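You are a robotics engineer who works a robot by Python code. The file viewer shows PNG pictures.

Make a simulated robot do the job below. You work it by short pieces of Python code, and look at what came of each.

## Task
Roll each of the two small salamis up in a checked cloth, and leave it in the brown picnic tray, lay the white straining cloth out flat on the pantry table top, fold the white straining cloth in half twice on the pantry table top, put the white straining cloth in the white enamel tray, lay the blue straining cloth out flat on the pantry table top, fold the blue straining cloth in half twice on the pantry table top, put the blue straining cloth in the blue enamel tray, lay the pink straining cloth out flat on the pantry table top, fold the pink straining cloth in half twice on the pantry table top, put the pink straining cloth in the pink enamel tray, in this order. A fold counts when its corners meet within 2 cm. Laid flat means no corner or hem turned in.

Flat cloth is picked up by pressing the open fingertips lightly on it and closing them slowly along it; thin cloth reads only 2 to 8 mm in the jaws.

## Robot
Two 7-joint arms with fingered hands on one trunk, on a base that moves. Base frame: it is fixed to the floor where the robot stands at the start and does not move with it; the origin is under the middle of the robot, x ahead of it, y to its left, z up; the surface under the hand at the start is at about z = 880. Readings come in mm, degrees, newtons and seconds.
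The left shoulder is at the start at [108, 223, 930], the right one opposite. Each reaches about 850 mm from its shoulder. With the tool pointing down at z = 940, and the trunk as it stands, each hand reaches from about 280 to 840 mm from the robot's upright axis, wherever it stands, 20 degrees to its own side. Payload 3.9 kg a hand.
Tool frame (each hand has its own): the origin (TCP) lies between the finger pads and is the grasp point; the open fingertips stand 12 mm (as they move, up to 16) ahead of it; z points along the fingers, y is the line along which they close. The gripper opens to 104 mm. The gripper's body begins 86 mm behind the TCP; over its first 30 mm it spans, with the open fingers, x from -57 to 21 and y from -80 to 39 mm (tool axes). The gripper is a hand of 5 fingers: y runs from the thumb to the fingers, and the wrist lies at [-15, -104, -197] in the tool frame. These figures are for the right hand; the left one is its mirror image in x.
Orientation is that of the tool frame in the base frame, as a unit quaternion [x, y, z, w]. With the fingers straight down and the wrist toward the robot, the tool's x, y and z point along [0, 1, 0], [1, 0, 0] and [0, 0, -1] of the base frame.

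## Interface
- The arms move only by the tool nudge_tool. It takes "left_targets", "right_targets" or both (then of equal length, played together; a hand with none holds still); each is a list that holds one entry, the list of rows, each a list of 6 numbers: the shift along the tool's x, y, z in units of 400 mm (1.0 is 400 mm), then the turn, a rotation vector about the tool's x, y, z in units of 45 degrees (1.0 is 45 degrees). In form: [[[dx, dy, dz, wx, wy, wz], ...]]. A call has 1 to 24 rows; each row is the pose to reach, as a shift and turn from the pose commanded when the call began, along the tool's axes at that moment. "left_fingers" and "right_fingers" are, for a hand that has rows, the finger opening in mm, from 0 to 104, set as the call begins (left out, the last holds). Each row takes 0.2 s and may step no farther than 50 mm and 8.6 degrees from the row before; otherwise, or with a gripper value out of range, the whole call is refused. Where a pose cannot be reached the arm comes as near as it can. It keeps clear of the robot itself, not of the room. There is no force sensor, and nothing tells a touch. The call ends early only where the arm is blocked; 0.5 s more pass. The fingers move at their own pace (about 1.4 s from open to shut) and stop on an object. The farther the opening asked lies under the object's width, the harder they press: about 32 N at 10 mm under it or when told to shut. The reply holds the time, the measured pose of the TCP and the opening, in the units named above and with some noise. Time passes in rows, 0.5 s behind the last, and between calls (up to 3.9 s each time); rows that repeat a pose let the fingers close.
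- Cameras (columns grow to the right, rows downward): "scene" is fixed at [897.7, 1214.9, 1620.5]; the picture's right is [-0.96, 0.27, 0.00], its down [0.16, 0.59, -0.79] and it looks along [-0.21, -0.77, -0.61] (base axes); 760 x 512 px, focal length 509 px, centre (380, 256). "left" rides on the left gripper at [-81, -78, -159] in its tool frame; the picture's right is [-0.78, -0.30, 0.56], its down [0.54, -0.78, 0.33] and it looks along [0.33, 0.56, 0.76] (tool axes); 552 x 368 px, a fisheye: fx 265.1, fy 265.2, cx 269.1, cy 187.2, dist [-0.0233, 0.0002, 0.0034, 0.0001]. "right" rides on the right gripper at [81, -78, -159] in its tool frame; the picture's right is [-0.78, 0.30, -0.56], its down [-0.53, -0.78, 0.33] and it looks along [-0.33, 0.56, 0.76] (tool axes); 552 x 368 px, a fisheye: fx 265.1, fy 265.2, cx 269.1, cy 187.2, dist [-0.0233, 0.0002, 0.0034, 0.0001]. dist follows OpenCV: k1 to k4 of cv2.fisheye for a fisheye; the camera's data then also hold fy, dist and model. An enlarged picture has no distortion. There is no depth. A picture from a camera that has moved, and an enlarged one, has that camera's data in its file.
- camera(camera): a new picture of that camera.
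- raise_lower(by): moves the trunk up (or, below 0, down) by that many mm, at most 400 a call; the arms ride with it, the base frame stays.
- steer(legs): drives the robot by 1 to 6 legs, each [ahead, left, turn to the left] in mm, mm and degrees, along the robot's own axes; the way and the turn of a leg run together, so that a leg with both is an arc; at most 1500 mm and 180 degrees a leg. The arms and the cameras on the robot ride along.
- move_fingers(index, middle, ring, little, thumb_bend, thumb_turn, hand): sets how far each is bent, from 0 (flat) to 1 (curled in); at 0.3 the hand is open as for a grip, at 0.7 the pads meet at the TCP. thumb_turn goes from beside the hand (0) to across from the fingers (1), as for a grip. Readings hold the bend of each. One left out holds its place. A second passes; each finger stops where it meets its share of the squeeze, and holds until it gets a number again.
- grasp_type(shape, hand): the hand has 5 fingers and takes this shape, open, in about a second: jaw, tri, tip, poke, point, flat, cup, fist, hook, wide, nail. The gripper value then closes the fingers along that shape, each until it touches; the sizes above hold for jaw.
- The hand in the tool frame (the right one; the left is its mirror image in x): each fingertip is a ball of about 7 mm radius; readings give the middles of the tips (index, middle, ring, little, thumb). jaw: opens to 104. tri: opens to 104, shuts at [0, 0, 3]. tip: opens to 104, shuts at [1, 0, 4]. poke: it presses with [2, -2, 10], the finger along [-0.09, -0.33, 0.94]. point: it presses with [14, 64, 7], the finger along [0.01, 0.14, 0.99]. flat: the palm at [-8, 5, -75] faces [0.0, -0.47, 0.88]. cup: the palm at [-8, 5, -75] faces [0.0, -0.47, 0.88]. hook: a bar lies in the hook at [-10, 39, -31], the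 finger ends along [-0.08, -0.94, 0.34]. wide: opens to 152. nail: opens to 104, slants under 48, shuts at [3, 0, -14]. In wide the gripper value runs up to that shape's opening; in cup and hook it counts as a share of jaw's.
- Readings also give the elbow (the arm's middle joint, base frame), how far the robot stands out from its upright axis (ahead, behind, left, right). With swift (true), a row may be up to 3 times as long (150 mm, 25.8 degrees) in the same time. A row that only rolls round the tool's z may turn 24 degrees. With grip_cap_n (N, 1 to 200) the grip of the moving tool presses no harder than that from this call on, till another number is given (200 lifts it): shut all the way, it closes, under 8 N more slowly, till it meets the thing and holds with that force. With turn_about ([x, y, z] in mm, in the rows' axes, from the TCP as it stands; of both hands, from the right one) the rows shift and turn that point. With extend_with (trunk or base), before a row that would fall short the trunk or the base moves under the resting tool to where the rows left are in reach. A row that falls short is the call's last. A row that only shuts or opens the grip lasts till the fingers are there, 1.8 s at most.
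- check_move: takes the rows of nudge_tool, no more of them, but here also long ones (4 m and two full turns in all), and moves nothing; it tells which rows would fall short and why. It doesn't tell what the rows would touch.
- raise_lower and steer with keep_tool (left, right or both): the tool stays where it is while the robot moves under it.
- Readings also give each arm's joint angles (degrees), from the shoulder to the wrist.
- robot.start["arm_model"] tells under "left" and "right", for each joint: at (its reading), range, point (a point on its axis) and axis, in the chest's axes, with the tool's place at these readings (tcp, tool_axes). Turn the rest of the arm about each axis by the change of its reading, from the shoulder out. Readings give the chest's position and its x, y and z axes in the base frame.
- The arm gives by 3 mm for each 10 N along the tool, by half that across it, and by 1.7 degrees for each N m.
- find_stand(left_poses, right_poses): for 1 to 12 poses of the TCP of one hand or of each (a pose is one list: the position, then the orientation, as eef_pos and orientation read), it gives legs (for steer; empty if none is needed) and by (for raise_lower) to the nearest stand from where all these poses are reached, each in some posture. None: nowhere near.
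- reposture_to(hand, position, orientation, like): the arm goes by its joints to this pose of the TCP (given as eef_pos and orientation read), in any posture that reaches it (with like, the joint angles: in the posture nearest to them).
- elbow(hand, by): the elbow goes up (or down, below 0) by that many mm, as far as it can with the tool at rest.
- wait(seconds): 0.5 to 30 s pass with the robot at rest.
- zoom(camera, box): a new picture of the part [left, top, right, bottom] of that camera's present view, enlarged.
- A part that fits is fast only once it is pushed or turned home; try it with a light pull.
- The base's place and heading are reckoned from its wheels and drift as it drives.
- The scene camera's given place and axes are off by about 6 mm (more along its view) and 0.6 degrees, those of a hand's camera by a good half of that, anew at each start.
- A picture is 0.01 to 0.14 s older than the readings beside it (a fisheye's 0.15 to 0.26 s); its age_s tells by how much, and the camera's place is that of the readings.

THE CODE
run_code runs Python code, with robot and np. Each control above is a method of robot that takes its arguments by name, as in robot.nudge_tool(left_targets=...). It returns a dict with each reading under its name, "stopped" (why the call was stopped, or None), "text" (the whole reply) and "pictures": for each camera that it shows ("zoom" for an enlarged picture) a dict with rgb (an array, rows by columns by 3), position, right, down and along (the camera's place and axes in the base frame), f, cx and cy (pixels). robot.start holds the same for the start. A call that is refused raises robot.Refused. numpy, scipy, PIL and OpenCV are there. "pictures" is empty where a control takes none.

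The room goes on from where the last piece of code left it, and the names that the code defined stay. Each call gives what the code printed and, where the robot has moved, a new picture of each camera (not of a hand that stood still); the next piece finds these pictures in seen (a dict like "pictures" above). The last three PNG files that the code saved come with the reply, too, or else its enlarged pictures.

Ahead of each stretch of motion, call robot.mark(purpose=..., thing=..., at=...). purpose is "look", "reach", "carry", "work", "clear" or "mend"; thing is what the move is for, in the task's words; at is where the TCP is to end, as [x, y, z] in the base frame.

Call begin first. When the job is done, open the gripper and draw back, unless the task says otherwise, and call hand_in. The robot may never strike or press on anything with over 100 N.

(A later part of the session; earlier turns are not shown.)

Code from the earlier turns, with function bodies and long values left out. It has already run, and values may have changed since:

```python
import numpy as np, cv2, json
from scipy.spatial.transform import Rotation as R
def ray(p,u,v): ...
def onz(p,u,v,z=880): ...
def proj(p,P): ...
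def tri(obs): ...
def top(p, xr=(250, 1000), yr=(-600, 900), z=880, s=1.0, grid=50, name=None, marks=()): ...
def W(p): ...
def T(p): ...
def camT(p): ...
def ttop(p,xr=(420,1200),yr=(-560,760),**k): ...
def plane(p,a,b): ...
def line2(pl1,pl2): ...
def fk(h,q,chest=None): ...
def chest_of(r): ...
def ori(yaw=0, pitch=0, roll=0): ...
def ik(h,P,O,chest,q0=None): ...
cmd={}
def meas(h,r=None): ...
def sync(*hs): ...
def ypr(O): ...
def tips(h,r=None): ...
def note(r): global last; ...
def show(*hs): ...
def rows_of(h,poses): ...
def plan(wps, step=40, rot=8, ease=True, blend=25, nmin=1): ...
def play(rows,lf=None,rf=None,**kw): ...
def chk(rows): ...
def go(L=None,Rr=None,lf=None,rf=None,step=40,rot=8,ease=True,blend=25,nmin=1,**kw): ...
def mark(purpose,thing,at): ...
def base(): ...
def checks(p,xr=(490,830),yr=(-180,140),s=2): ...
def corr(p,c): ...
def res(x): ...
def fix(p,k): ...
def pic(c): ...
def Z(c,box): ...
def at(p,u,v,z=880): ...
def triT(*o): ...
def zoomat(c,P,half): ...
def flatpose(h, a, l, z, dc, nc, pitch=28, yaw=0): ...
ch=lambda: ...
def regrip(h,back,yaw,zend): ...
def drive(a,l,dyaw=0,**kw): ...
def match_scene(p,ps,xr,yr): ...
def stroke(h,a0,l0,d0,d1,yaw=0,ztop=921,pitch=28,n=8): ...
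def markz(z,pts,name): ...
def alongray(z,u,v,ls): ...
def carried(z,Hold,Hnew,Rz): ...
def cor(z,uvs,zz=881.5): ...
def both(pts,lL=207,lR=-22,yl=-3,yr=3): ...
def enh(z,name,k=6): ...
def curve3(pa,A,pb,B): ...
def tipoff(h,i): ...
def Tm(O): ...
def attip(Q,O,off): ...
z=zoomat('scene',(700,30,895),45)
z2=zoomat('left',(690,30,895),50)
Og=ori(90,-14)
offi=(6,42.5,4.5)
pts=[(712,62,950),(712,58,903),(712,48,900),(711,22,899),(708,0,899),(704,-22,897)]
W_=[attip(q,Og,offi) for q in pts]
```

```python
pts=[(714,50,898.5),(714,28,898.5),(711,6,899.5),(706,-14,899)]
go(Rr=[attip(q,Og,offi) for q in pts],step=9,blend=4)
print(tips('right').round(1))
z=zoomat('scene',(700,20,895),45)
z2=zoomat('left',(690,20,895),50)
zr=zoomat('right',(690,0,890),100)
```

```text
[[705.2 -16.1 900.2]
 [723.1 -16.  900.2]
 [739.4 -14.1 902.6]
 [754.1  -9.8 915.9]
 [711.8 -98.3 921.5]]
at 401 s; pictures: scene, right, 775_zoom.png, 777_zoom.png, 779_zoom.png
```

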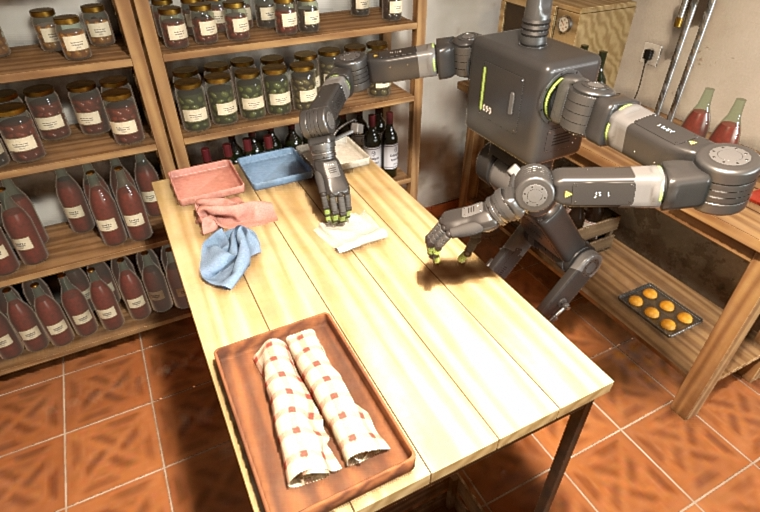

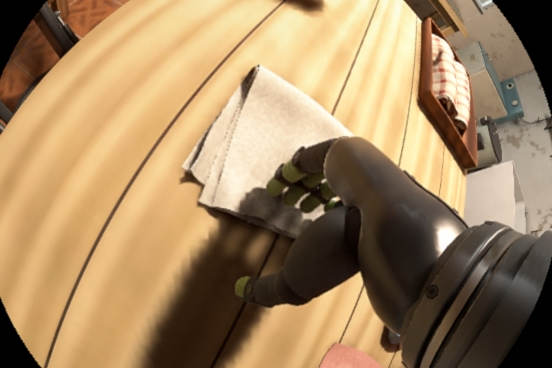

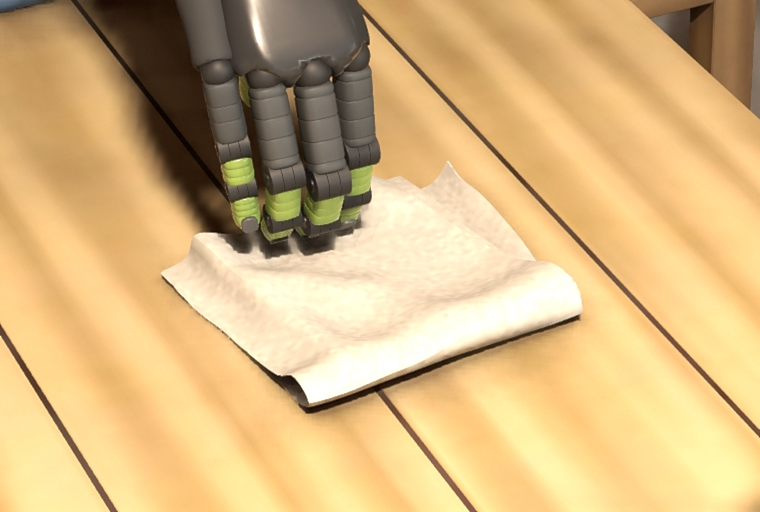

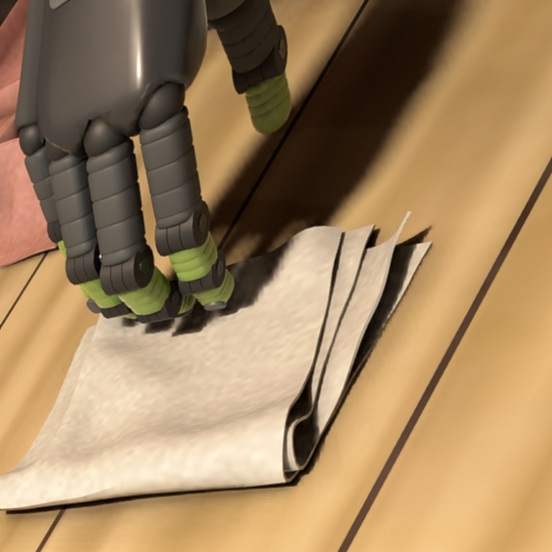

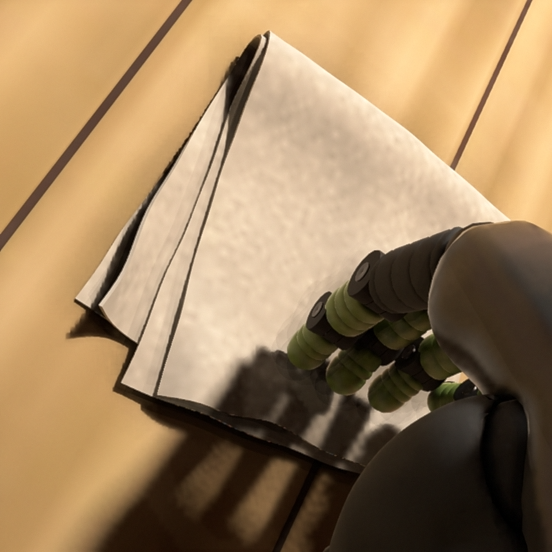

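```python
for n,a,b in [('L1 bottom',(431,242),(75,301)),('L2',(408,212),(100,304)),('L3',(374,225),(121,381)),('L4 top',(343,231),(155,396))]:
    print(n,triT((z2,*a),(zr,*b)), at(z2,*a,884).round(1), at(zr,*b,884).round(1))
print('L2',triT((z,448,161),(z2,408,212),(zr,100,304)),'L3',triT((z,400,177),(z2,374,225),(zr,121,381)))
print(cor(z,[(162,273),(195,235),(305,408),(580,316)],884))
za=zoomat('scene',(775,-20,890),20)
```

```text
L1 bottom (array([635.1, -40. , 875.9]), [0.2, 0.2]) [630.2 -28.6 884. ] [635.1 -42.1 884. ]
L2 (array([641.6, -40.3, 890.5]), [0.1, 0.1]) [645.9 -50.1 884. ] [641.9 -38.5 884. ]
L3 (array([660.8, -54.9, 878.8]), [0.2, 0.2]) [657.  -47.2 884. ] [660.3 -55.9 884. ]
L4 top (array([672.4, -53.7, 880.5]), [0.5, 0.5]) [669.2 -48.4 884. ] [672.1 -54.2 884. ]
L2 (array([640.3, -39.8, 892.5]), [2.3, 1.6, 1.6]) L3 (array([659.1, -54.1, 881.2]), [2.5, 1.6, 2.0])
[[786.4 -26.9]
 [761.9 -48.9]
 [768.7  94.6]
 [634.7  87.3]]
at 401 s; pictures: 782_zoom.png
```

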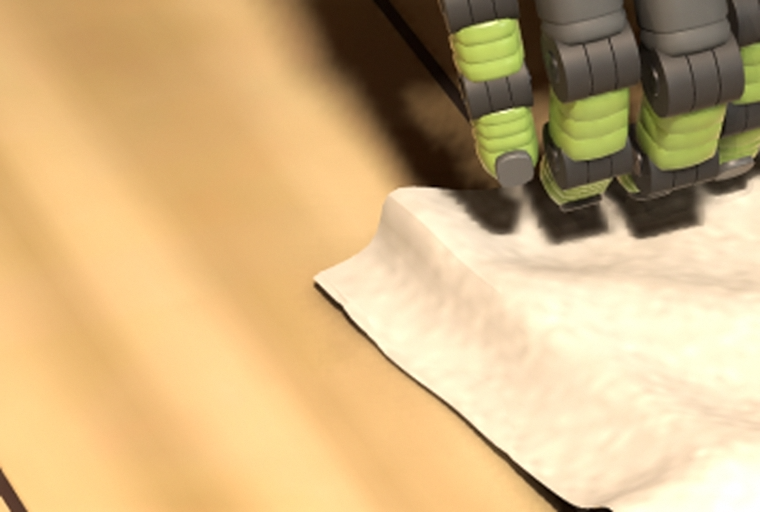

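```python
Oh=ori(90,-6)@R.from_euler('y',0,degrees=True).as_matrix()
Oh=R.from_euler('y',-10,degrees=True).as_matrix()@ori(90,-7)   # tilt so the index (near side) is lowest
offi=(6,27.5,4.5)
print((Oh@np.array([[6,27.5,4.5],[-11,27.5,4.5],[-28,28,1],[0,-28,3]]).T).T.round(1))
mark('mend','white straining cloth',attip((682,-48,889),Oh,offi)[0])
go(Rr=[attip((698,-30,912),Oh,offi),attip((684,-47,908),Oh,offi),attip((684,-47,895),Oh,offi)],rf=40,step=14,blend=5)
print(tips('right').round(1))
z2=zoomat('left',(680,-40,890),25)
zr=zoomat('right',(675,-45,885),50)
```

```text
[[ -4.6  26.7  -8.7]
 [ 12.2  26.7  -5.8]
 [ 28.3  27.7   0.5]
 [ -0.1 -28.2   0.4]]
[[ 683.6  -49.6  895.8]
 [ 699.4  -49.   898.2]
 [ 714.8  -48.3  903.7]
 [ 728.   -44.1  918.5]
 [ 687.5 -103.8  904.1]]
at 403 s; pictures: scene, right, 785_zoom.png, 787_zoom.png
```

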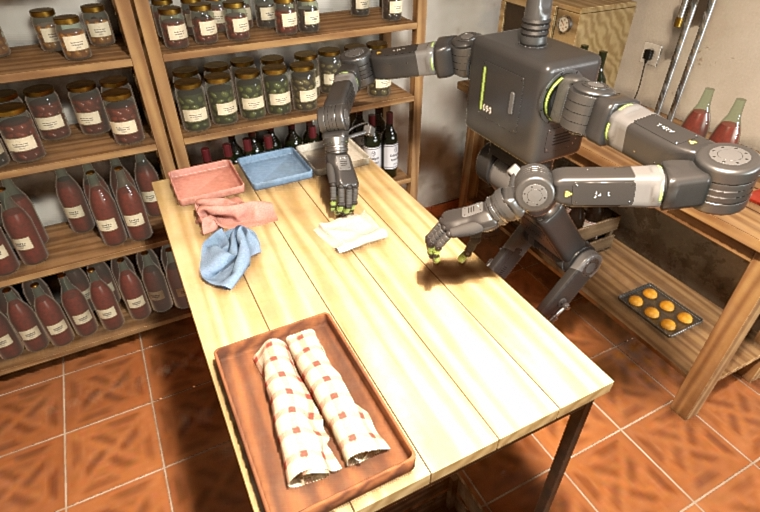

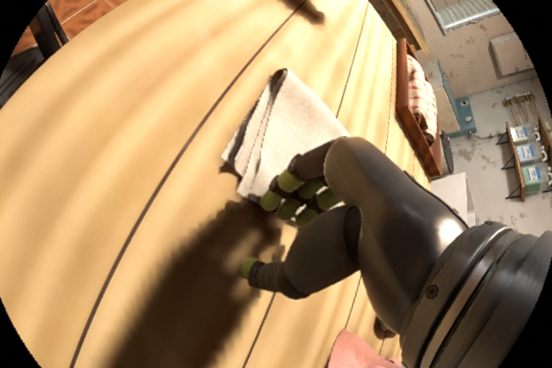

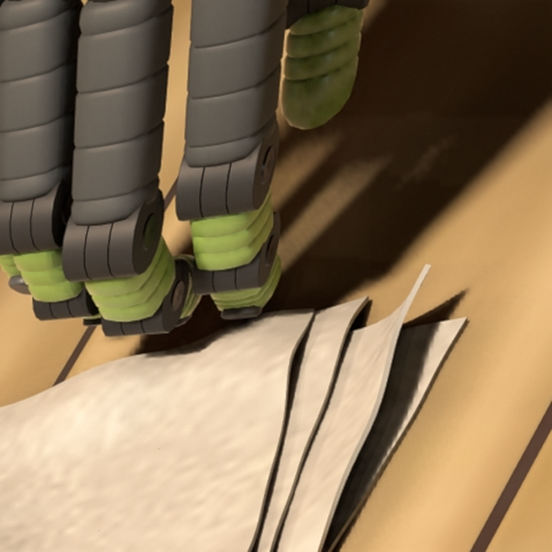

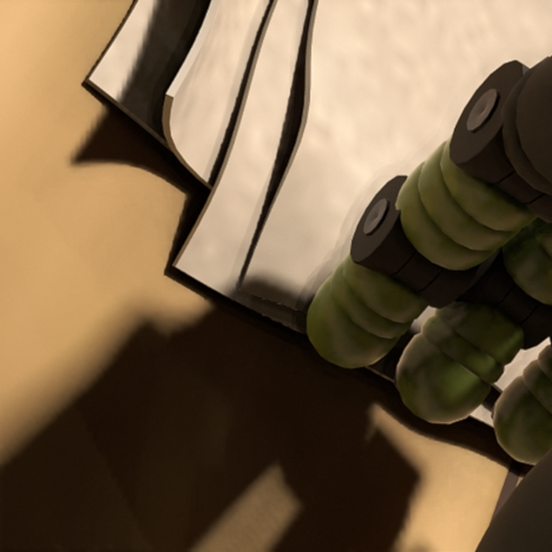

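```python
for n,uv,zz in [('L1',(85,83),882),('L3',(174,266),884),('L4',(237,289),886),('hem',(305,325),888),('hem2',(395,368),888),('base hem',(210,187),884)]: print(n,at(zr,*uv,zz).round(1))
print('ball',at(zr,349,328,895.8).round(1))
print(triT((z2,314,312),(zr,237,289)),triT((z2,367,298),(zr,174,266)),triT((z2,466,318),(zr,85,83)))
```

```text
L1 [634.7 -39.2 882. ]
L3 [659.3 -54.3 884. ]
L4 [669. -52. 886.]
hem [681.  -50.7 888. ]
hem2 [699.4 -46.7 888. ]
base hem [658.5 -40.5 884. ]
ball [683.4 -50.6 895.8]
(array([670.3, -49.7, 880.4]), [1.5, 1.5]) (array([660. , -52.3, 878.8]), [1.5, 1.5]) (array([634.5, -37.5, 878.2]), [1.3, 1.3])
at 403 s; pictures: none, as the robot has not moved
```

```python
go(Rr=[attip((684,-43.5,893),Oh,offi),attip((684,-43.5,886.5),Oh,offi),attip((660,-42,886.5),Oh,offi)],step=6,blend=1.5)
print(tips('right').round(1))
z=zoomat('scene',(700,20,895),45)
z2=zoomat('left',(680,10,890),45)
zr=zoomat('right',(665,-20,885),80)
```

```text
[[660.2 -44.8 890.2]
 [677.  -42.8 893.5]
 [692.4 -42.1 899. ]
 [705.6 -38.1 913.9]
 [665.1 -97.6 899. ]]
at 404 s; pictures: scene, right, 791_zoom.png, 793_zoom.png, 795_zoom.png
```

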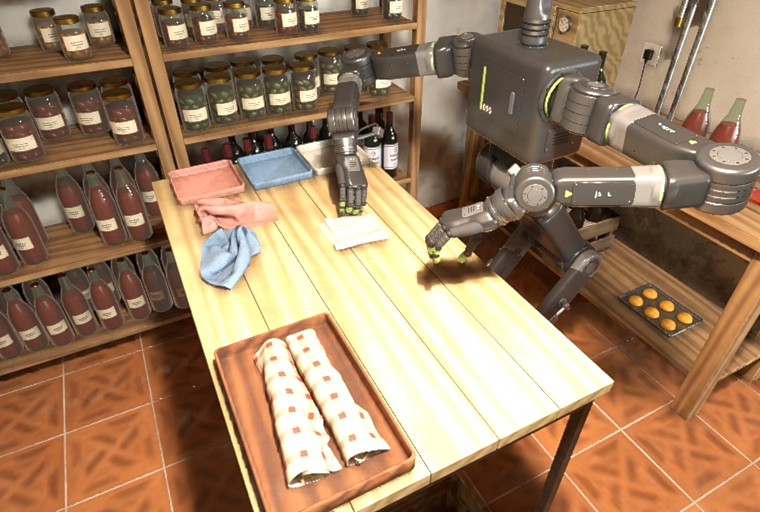

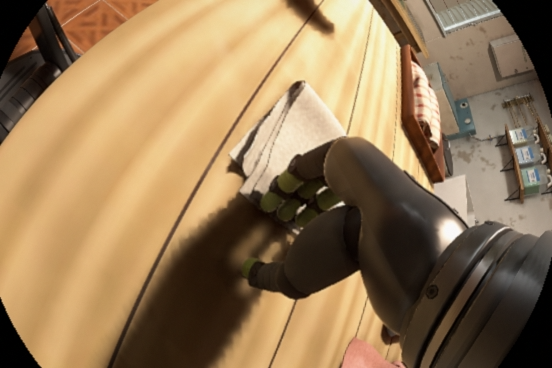

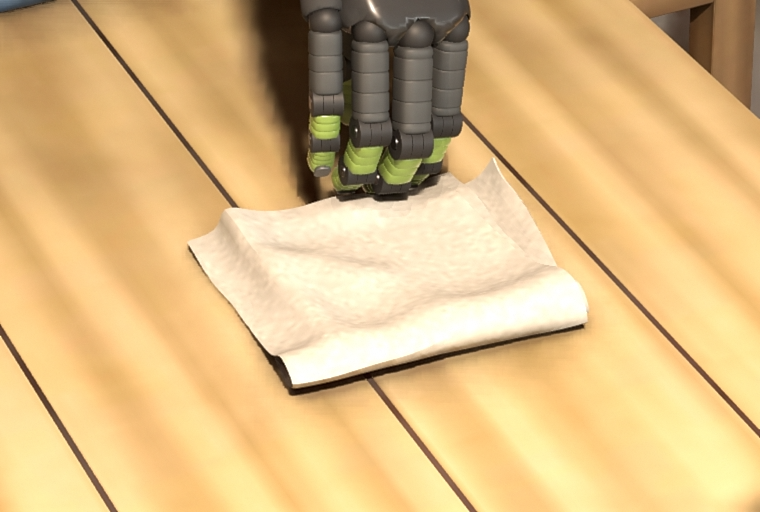

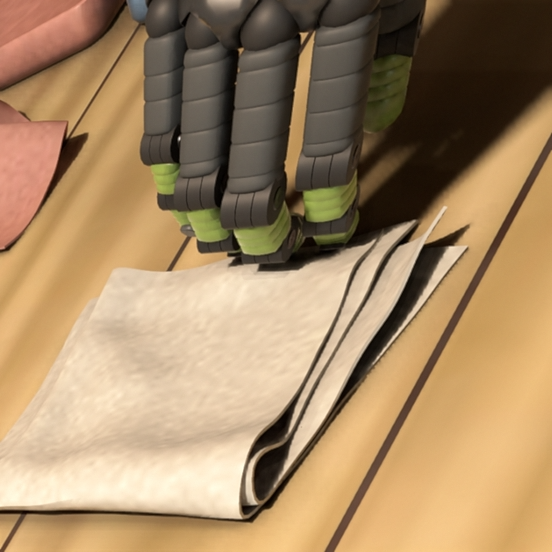

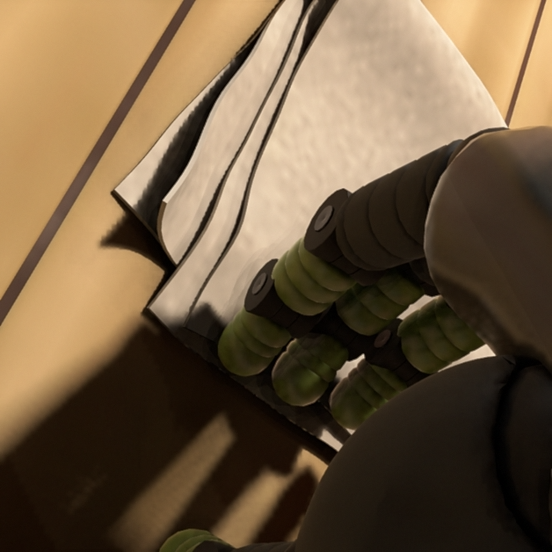

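```python
for n,uv,zz in [('L1',(114,191),882),('L2',(162,203),892),('L3',(147,310),884),('L4',(187,330),885)]: print(n,at(zr,*uv,zz).round(1))
print(cor(z,[(188,245),(229,208),(292,392),(585,326)],884))
za=zoomat('scene',(765,20,890),25)
```

```text
L1 [615.8 -29.3 882. ]
L2 [623.8 -29.4 892. ]
L3 [636.9 -49.7 884. ]
L4 [648.4 -47.8 885. ]
[[767.8 -42.7]
 [739.6 -62.8]
 [769.2  81.7]
 [636.2  95. ]]
at 404 s; pictures: 798_zoom.png
```

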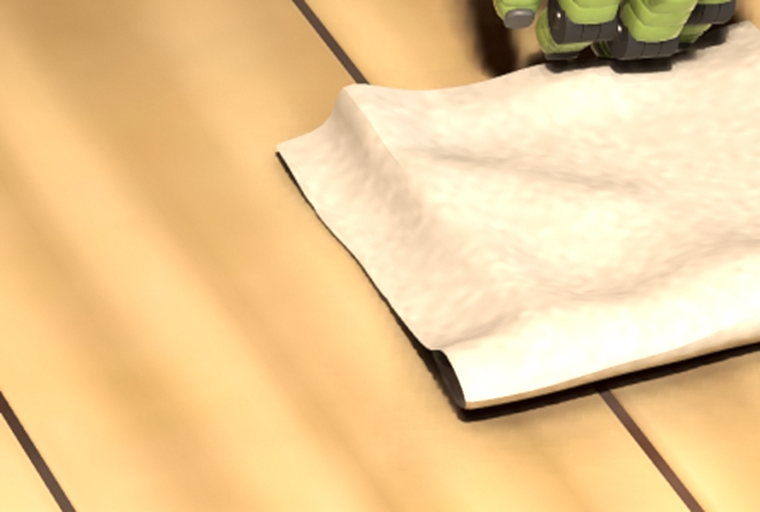

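```python
mark('mend','white straining cloth',(684,-42,892))
P0,O0=cmd['right']
go(Rr=[(P0+[0,0,16],O0),((684,-42,918),ori(3,2.5)),((684,-42,899),ori(3,2.5))],rf=44,step=25,rot=8.3,blend=6)
show('right'); print(tips('right').round(1))
zr=zoomat('right',(665,-35,885),70)
z2=zoomat('left',(680,-35,890),30)
for n,uv,zz in []: pass
```

```text
right P [682.9 -44.2 899.4] ypr [ 3.7  2.2 -0. ] err [-1.1 -2.2  0.4] w 43.7 elb [ 496. -360. 1091.] q [64, 36, -82, 117, 29, -82, 77]
[[711.1 -36.6 896.1]
 [712.3 -52.6 896.1]
 [713.4 -70.7 899.7]
 [716.4 -84.8 912.9]
 [652.7 -46.1 895.9]]
at 408 s; pictures: scene, right, 801_zoom.png, 803_zoom.png
```

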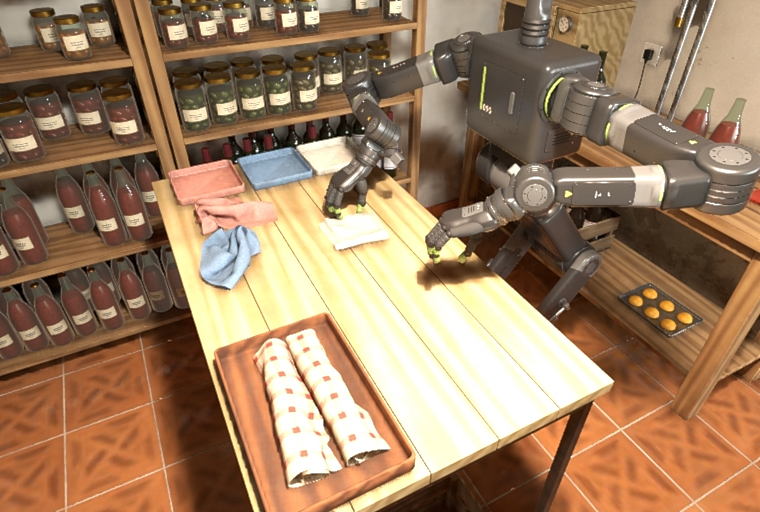

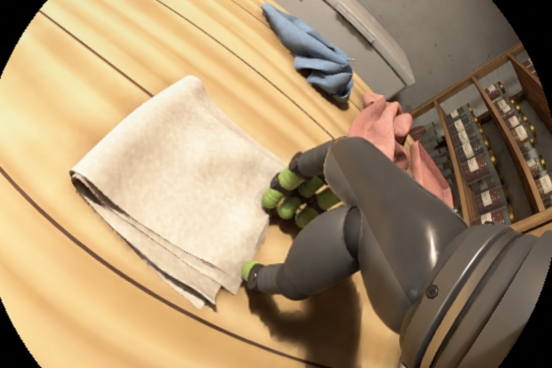

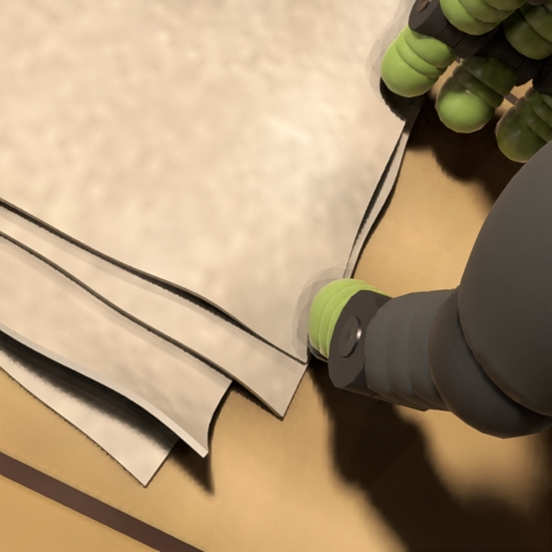

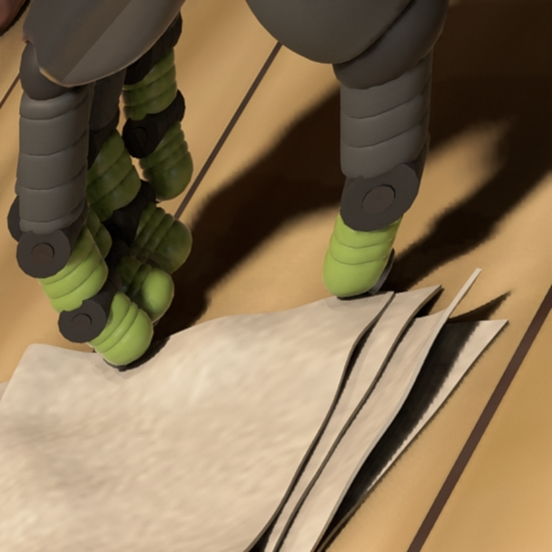

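```python
for n,uv,zz in [('L1',(145,486),882),('L2',(205,457),892),('L3',(282,418),883),('L4',(307,364),884.5),('hem',(345,270),886),('hem2',(402,125),888),('base hem',(232,382),884),('base hem',(178,438),882)]: print(n,at(zr,*uv,zz).round(1))
print('thumb',at(zr,345,320,895.9).round(1),'index',at(zr,408,68,896).round(1))
```

```text
L1 [613.5 -29.3 882. ]
L2 [620.2 -33.5 892. ]
L3 [634.1 -48.3 883. ]
L4 [645.  -48.2 884.5]
hem [665.5 -47.5 886. ]
hem2 [702.8 -46.  888. ]
base hem [635.1 -35.3 884. ]
base hem [622.6 -31.  882. ]
thumb [652.4 -47.  895.9] index [711.3 -38.3 896. ]
at 408 s; pictures: none, as the robot has not moved
```

```python
go(Rr=[((684,-38.5,897),ori(3,4.5)),((684,-38.5,892),ori(3,4.5))],step=6,blend=0)
go(Rr=[cmd['right']],rf=20,nmin=2)
show('right'); print(tips('right').round(1))
zr=zoomat('right',(675,-30,885),80)
z2=zoomat('left',(680,-20,890),35)
z=zoomat('scene',(700,0,895),35)
```

```text
right P [682.8 -40.1 894.3] ypr [ 3.7  4.4 -0.3] err [-1.2 -1.6  2.3] w 23.1 elb [ 489. -358. 1084.] q [63, 36, -83, 117, 25, -82, 78]
[[695.5 -32.6 892.8]
 [699.  -50.1 893.7]
 [699.2 -65.6 894.5]
 [701.2 -82.  907.5]
 [677.2 -39.9 894.8]]
at 410 s; pictures: scene, right, 808_zoom.png, 810_zoom.png, 812_zoom.png
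```

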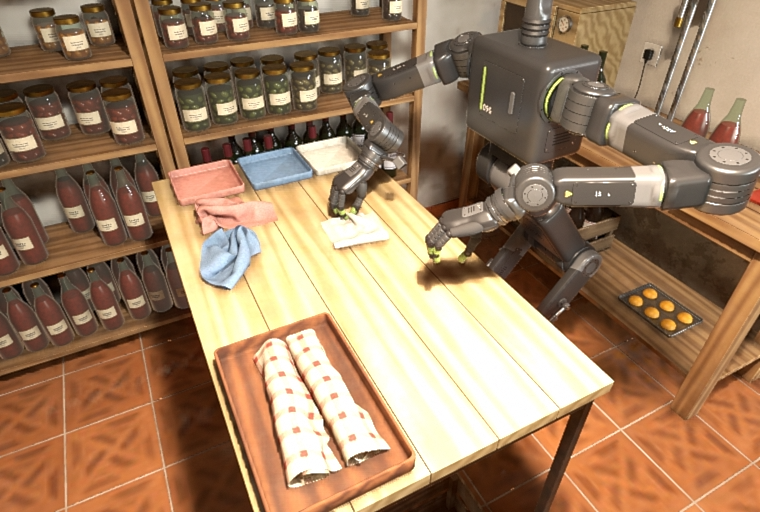

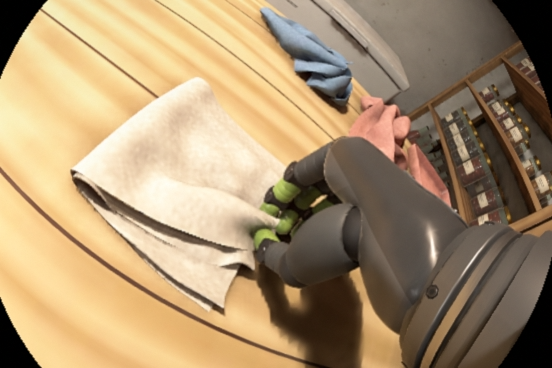

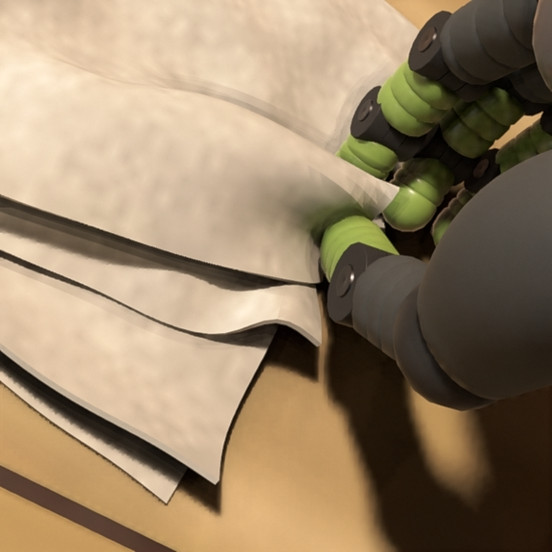

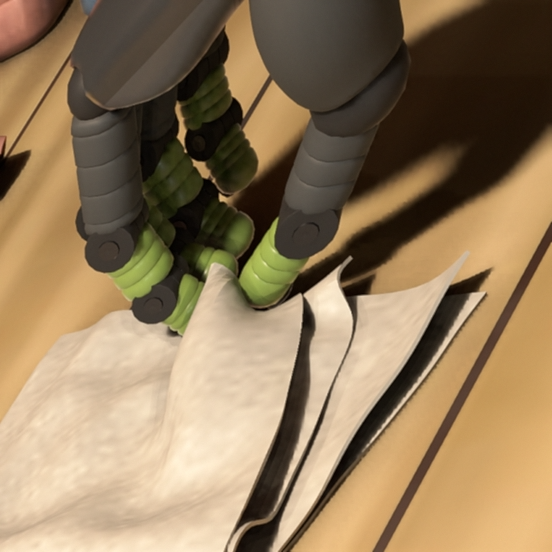

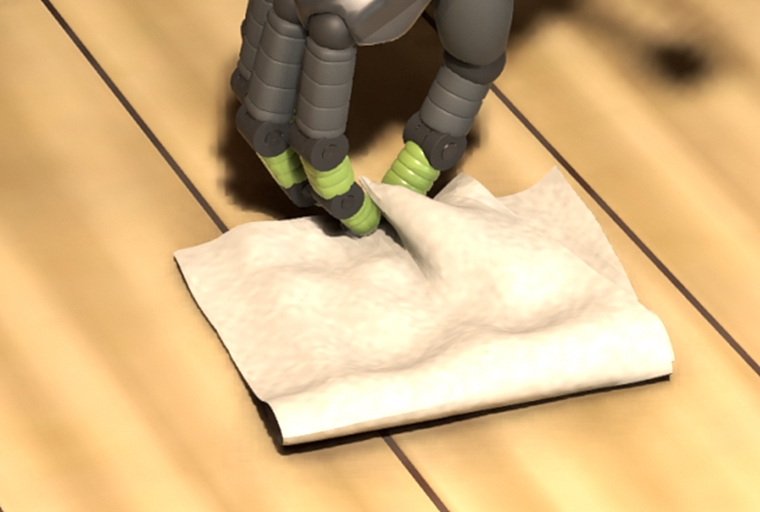

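```python
for n,uv,zz in [('L1',(167,502),882),('L2',(218,483),892),('L3',(318,346),889),('L4',(320,283),888),('base hem',(272,328),884)]: print(n,at(zr,*uv,zz).round(1))
print(cor(z,[(174,257),(238,224),(283,448),(671,376)],884))
print('ridge end',triT((zr,398,188),(z,364,178)))
```

```text
L1 [616.  -28.2 882. ]
L2 [621.  -32.3 892. ]
L3 [655.8 -43.6 889. ]
L4 [669.6 -38.8 888. ]
base hem [655.8 -33.6 884. ]
[[759.2 -48. ]
 [730.8 -57.6]
 [769.   74.7]
 [635.5  96.3]]
ridge end (array([690.6, -38.7, 904.9]), [2.4, 2.4])
at 410 s; pictures: none, as the robot has not moved
```

```python
go(Rr=[((688,-34,897),ori(3,3))],rf=0,nmin=3,grip_cap_n=12)
show('right')
go(Rr=[((686,-28,925),ori(3,3))],step=12)
show('right')
zr=zoomat('right',(675,-25,900),100)
z2=zoomat('left',(680,-10,900),42)
z=zoomat('scene',(700,0,900),38)
```

```text
right P [686.4 -35.7 897.5] ypr [ 3.6  2.8 -0. ] err [-1.6 -1.7  0.5] w 9.6 elb [ 494. -351. 1087.] q [64, 35, -82, 115, 28, -82, 77]
right P [685.3 -30.5 924.4] ypr [3.6 2.9 0. ] err [-0.7 -2.5 -0.6] w 4.7 elb [ 506. -347. 1096.] q [66, 34, -80, 117, 31, -86, 76]
at 412 s; pictures: scene, right, 817_zoom.png, 819_zoom.png, 821_zoom.png
```

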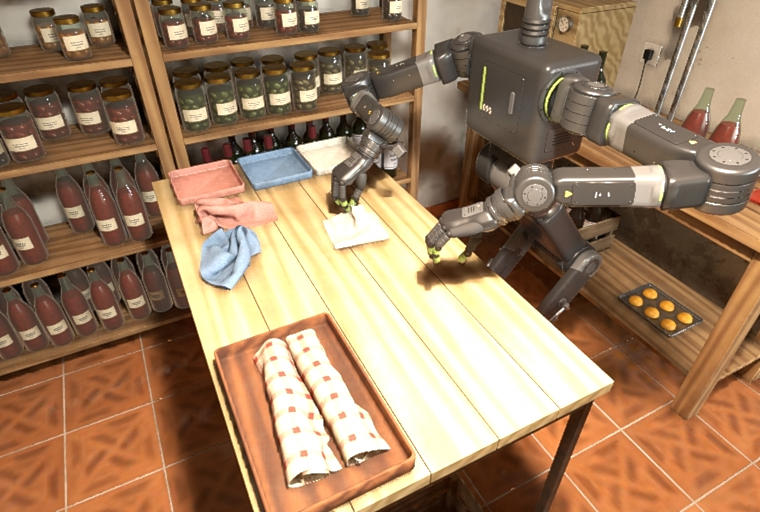

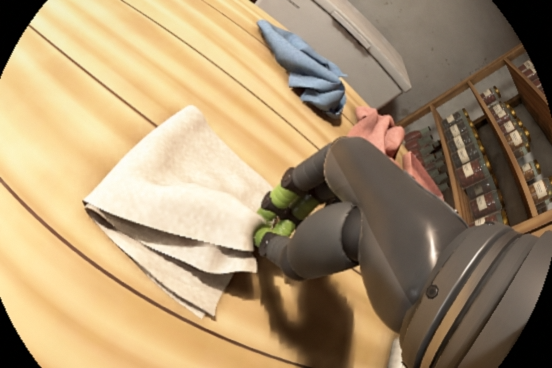

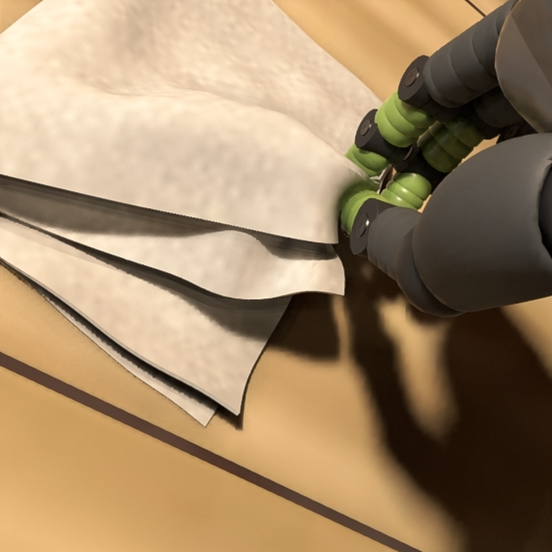

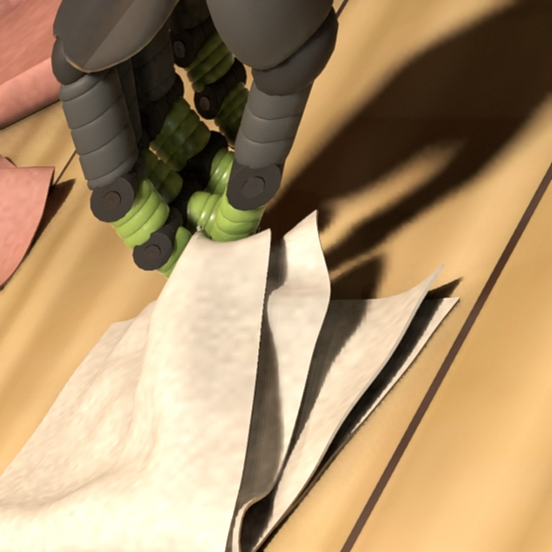

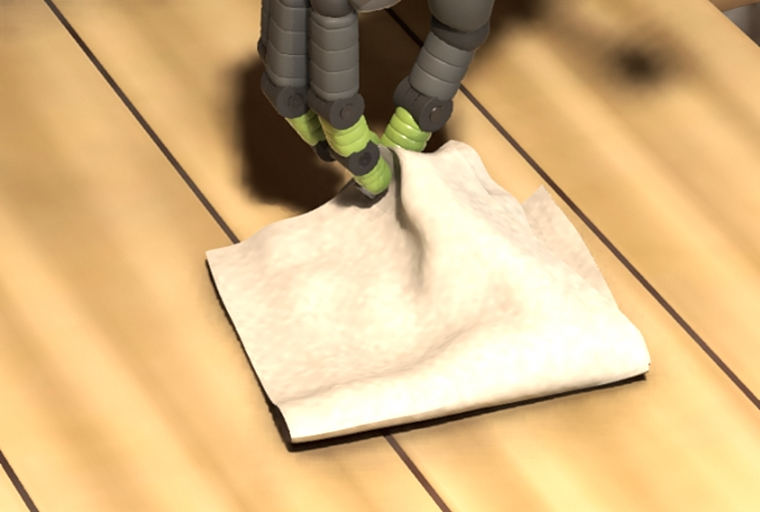

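```python
go(Rr=[((682,-10,952),ori(0,3)),((660,-4,952),ori(-7,3))],step=12,blend=6)
show('right')
zr=zoomat('right',(665,0,900),120)
z2=zoomat('left',(670,0,905),45)
z=zoomat('scene',(690,0,905),40)
```

```text
right P [658.2  -5.  952. ] ypr [-6.3  2.9  0. ] err [-1.8 -1.   0. ] w 4.7 elb [ 528. -305. 1098.] q [68, 26, -79, 120, 32, -102, 88]
at 414 s; pictures: scene, right, 825_zoom.png, 827_zoom.png, 829_zoom.png
```

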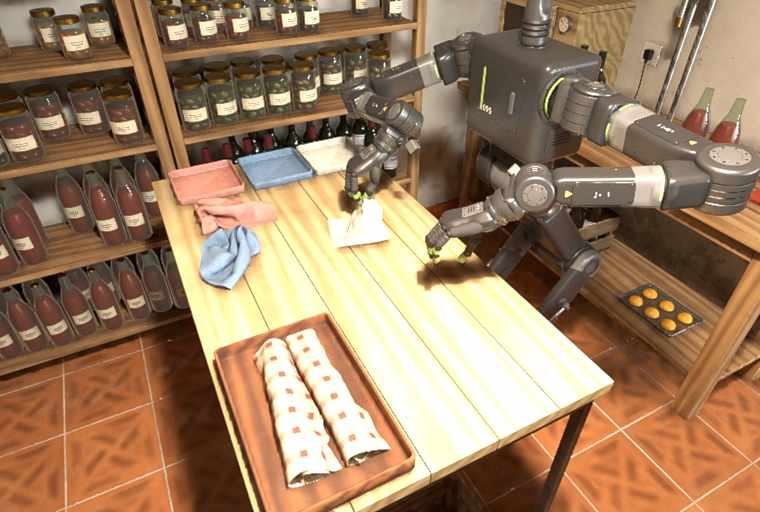

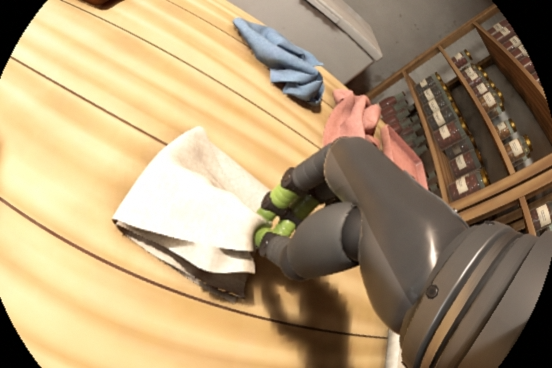

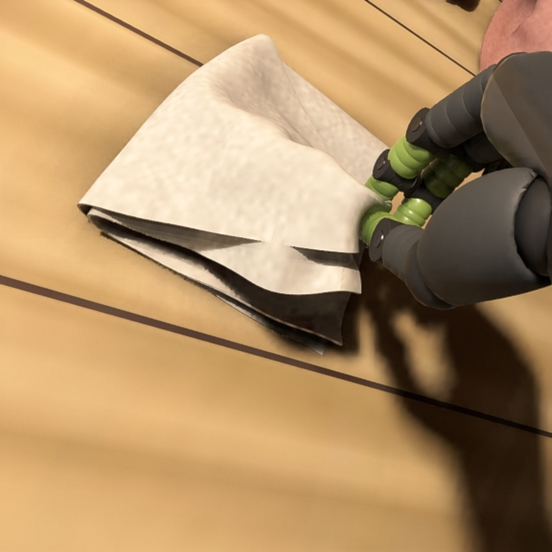

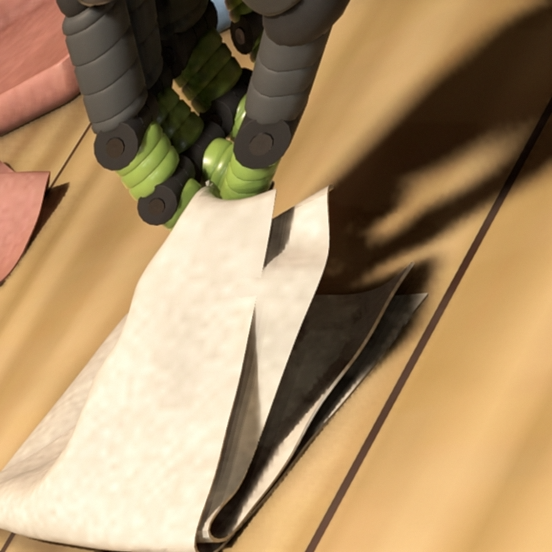

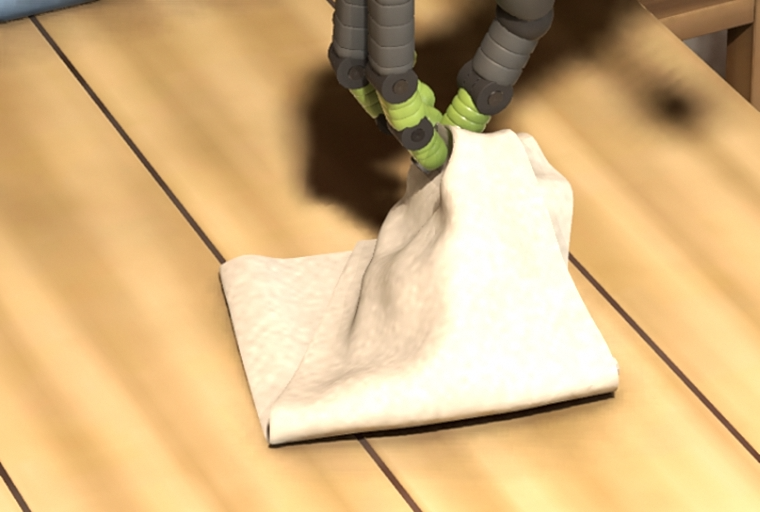

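```python
print('base far',cor(z,[(221,270)],886),'fold far',cor(z,[(271,445)],882),'fold near',cor(z,[(617,390)],882))
print('L1',at(zr,323,354,882).round(1),at(z2,427,294,882).round(1),'L2',at(zr,342,345,892).round(1))
for zz in (885,890,895,900,910): 
    p=at(z,364,241,zz); print(zz,p.round(1),np.linalg.norm(p-[765,72,888]).round(1),np.linalg.norm(p-[660,-10,952]).round(1))
print('L4',triT((zr,358,252),(z2,274,188)),'L3',triT((zr,360,292),(z2,330,185)))
```

```text
base far [[740.7 -46.5]] fold far [[767.3  68.4]] fold near [[633.2  95.9]]
L1 [612.8 -29.7 882. ] [610.6 -20.4 882. ] L2 [617.7 -33.8 892. ]
885 [679.3 -41.5 885. ] 142.3 76.5
890 [682.3 -34.4 890. ] 134.7 70.2
895 [685.3 -27.2 895. ] 127.4 64.7
900 [688.3 -20.  900. ] 120.4 60.0
910 [694.3  -5.7 910. ] 107.3 54.4
L4 (array([644.2,  -2.1, 946.2]), [0.4, 0.4]) L3 (array([632.7, -13.2, 935. ]), [0.5, 0.5])
at 414 s; pictures: none, as the robot has not moved
```

```python
go(Rr=[((668,22,972),ori(-7,8)),((708,22,966),ori(-7,22))],step=12,blend=6)
show('right')
zr=zoomat('right',(690,10,900),130)
z2=zoomat('left',(690,10,910),48)
z=zoomat('scene',(700,10,910),42)
```

```text
right P [706.9  21.  966. ] ypr [-6.5 21.9  0. ] err [-1.1 -1.   0. ] w 4.5 elb [ 540. -281. 1102.] q [71, 21, -89, 116, 12, -100, 93]
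at 416 s; pictures: scene, right, 833_zoom.png, 835_zoom.png, 837_zoom.png
```

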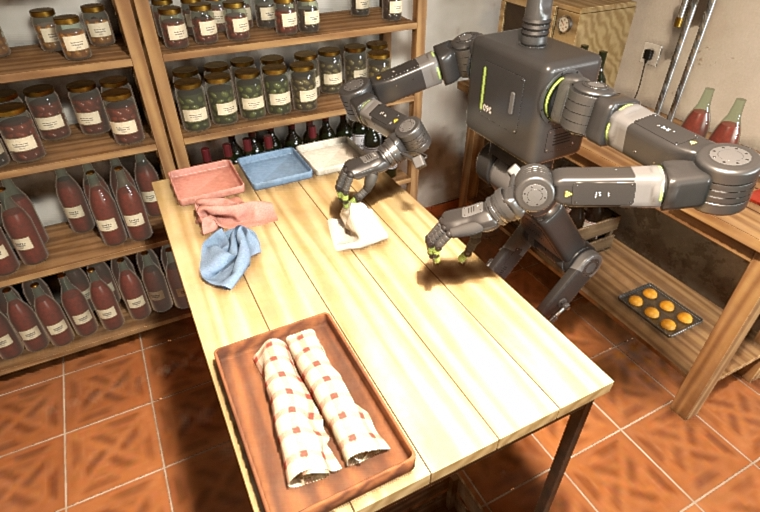

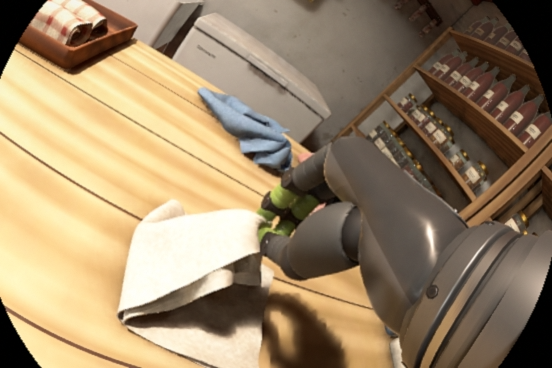

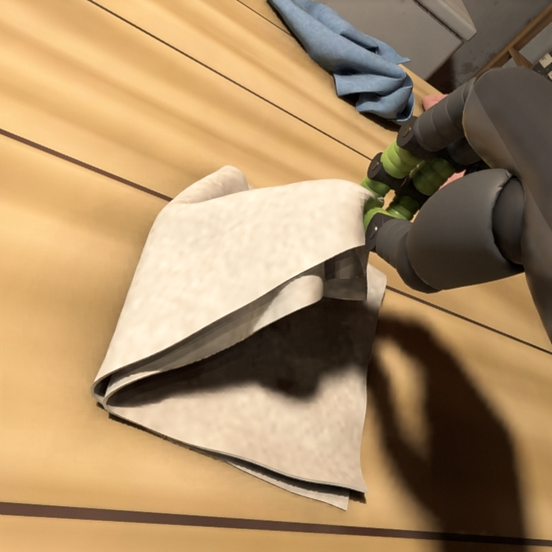

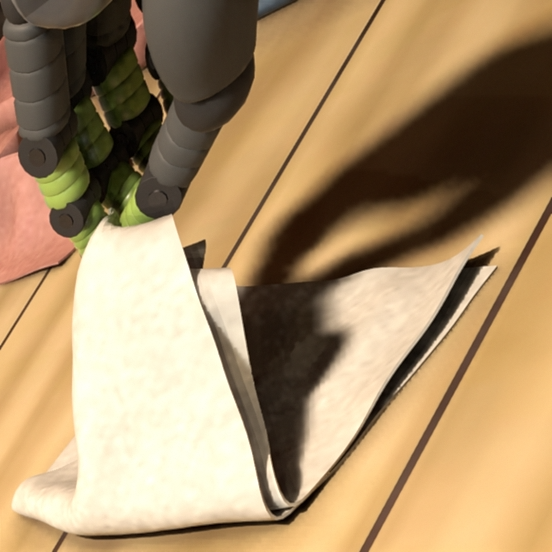

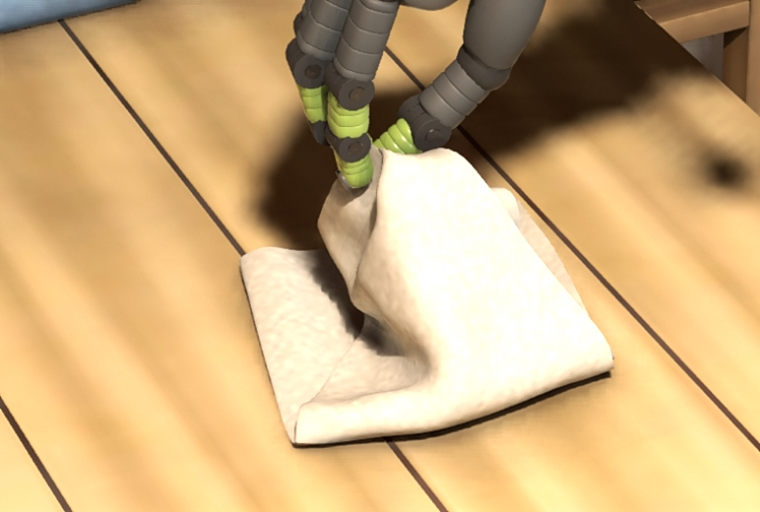

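```python
w=[((690,50,993),ori(-7,10,-5)),((676,98,1002),ori(-7,3,-15)),((683,168,975),ori(-7,0,-25)),((690,215,925),ori(-7,0,-25))]
Lw=[((625,350,995),ori(-38,10)),((630,385,1000),ori(-42,10)),((640,430,1005),ori(-48,10)),((650,460,1005),ori(-52,10))]
rows=plan({'left':Lw,'right':w},24,7,True,14); print(chk(rows)[:200])
mark('mend','white straining cloth',(690,215,925))
play(rows); show('left','right')
z=zoomat('scene',(700,110,900),62)
zr=zoomat('right',(700,170,900),130)
z2=zoomat('left',(700,170,900),55)
```

```text
right hand would fall short: row 9, 10, 11 (row 9: joint 2 at its end (1 is at the shoulder); short by 8.0 mm and 0.0 degrees; no clear posture reaches the last pose from here; it does with the base 7
left P [ 645.7  445.1 1006.2] ypr [-50.4  10.1   0.1] err [ -4.3 -14.9   1.2] w 37.1 elb [ 270.  591. 1212.] q [97, 90, -101, 100, 126, -52, -54]
right P [682.9 184.4 956.2] ypr [ -6.3  -0.5 -25.2] err [ -7.1 -30.6  31.2] w 4.0 elb [ 534.  -39. 1156.] q [80, -23, -90, 60, 40, -109, 75]
at 419 s; pictures: scene, right, left, 842_zoom.png, 844_zoom.png, 846_zoom.png
```

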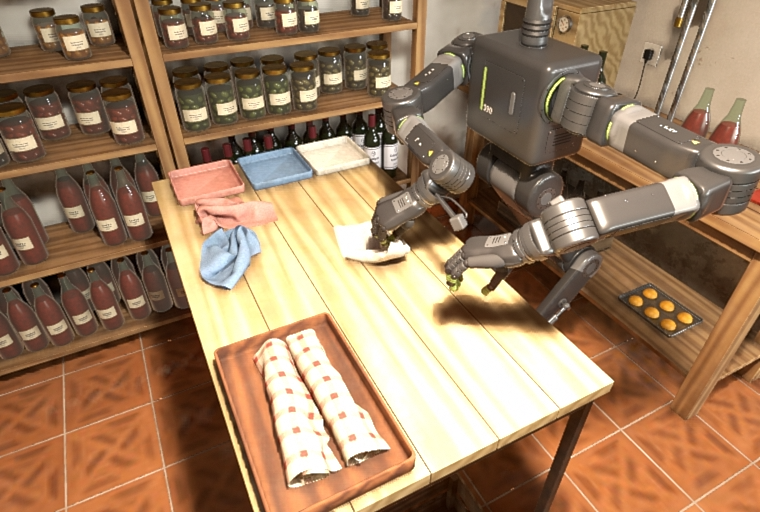

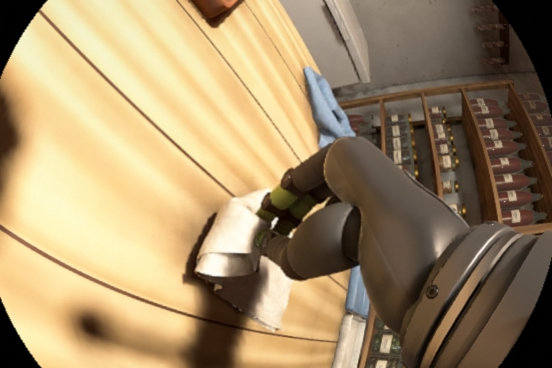

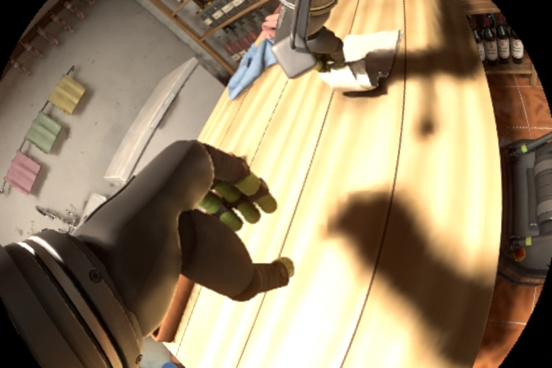

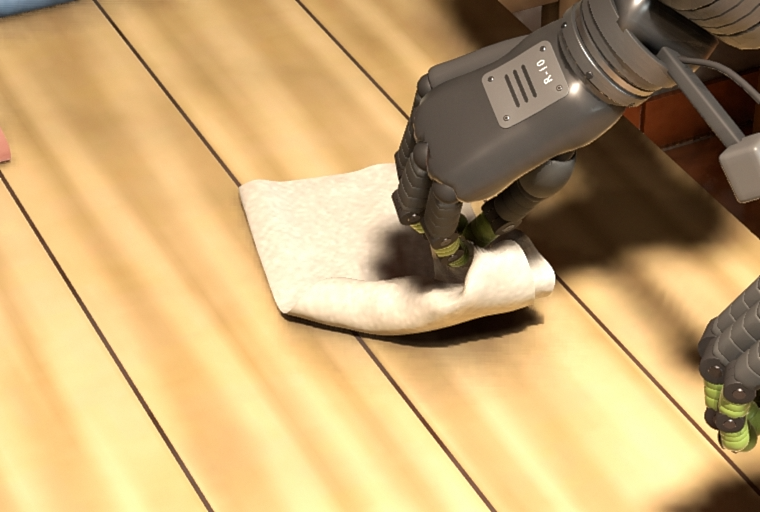

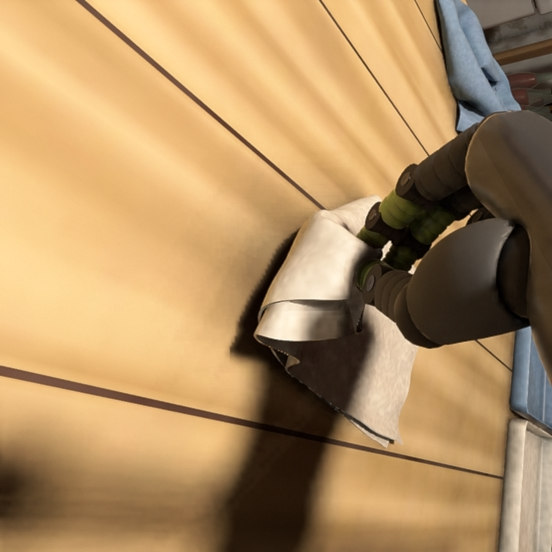

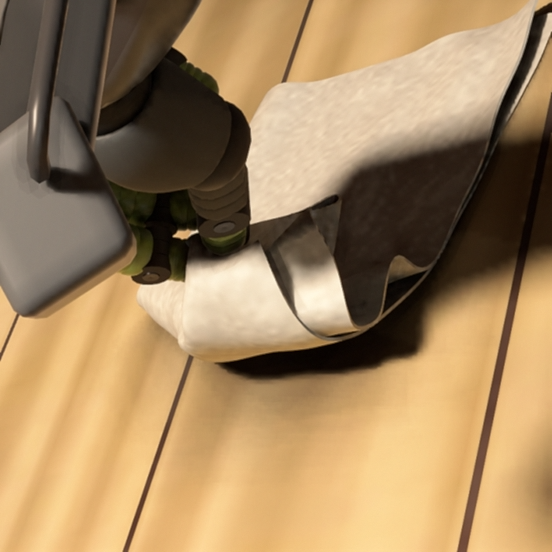

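```python
sync()
mark('clear','white straining cloth',(680,60,1020))
P0,O0=cmd['right']
go(Rr=[(P0+[0,3,0],O0)],rf=40,nmin=2)
go(Rr=[((685,175,1000),ori(0,0,-18)),((660,0,1030),ori(10,5,0))],step=40,blend=20)
show('left','right')
z=zoomat('scene',(700,100,890),62)
zr=zoomat('right',(700,110,890),110)
z2=zoomat('left',(700,140,890),55)
```

```text
left P [ 645.4  446.6 1005.6] ypr [-49.9  10.1   0.2] err [-0.3  1.5 -0.6] w 37.1 elb [ 266.  590. 1209.] q [97, 90, -101, 100, 126, -52, -55]
right P [ 657.3   -4.2 1028.9] ypr [10.   5.3 -0. ] err [-2.7 -4.2 -1.1] w 39.5 elb [ 531. -344. 1188.] q [86, 33, -84, 125, 47, -88, 80]
at 422 s; pictures: scene, right, 851_zoom.png, 853_zoom.png, 855_zoom.png
```

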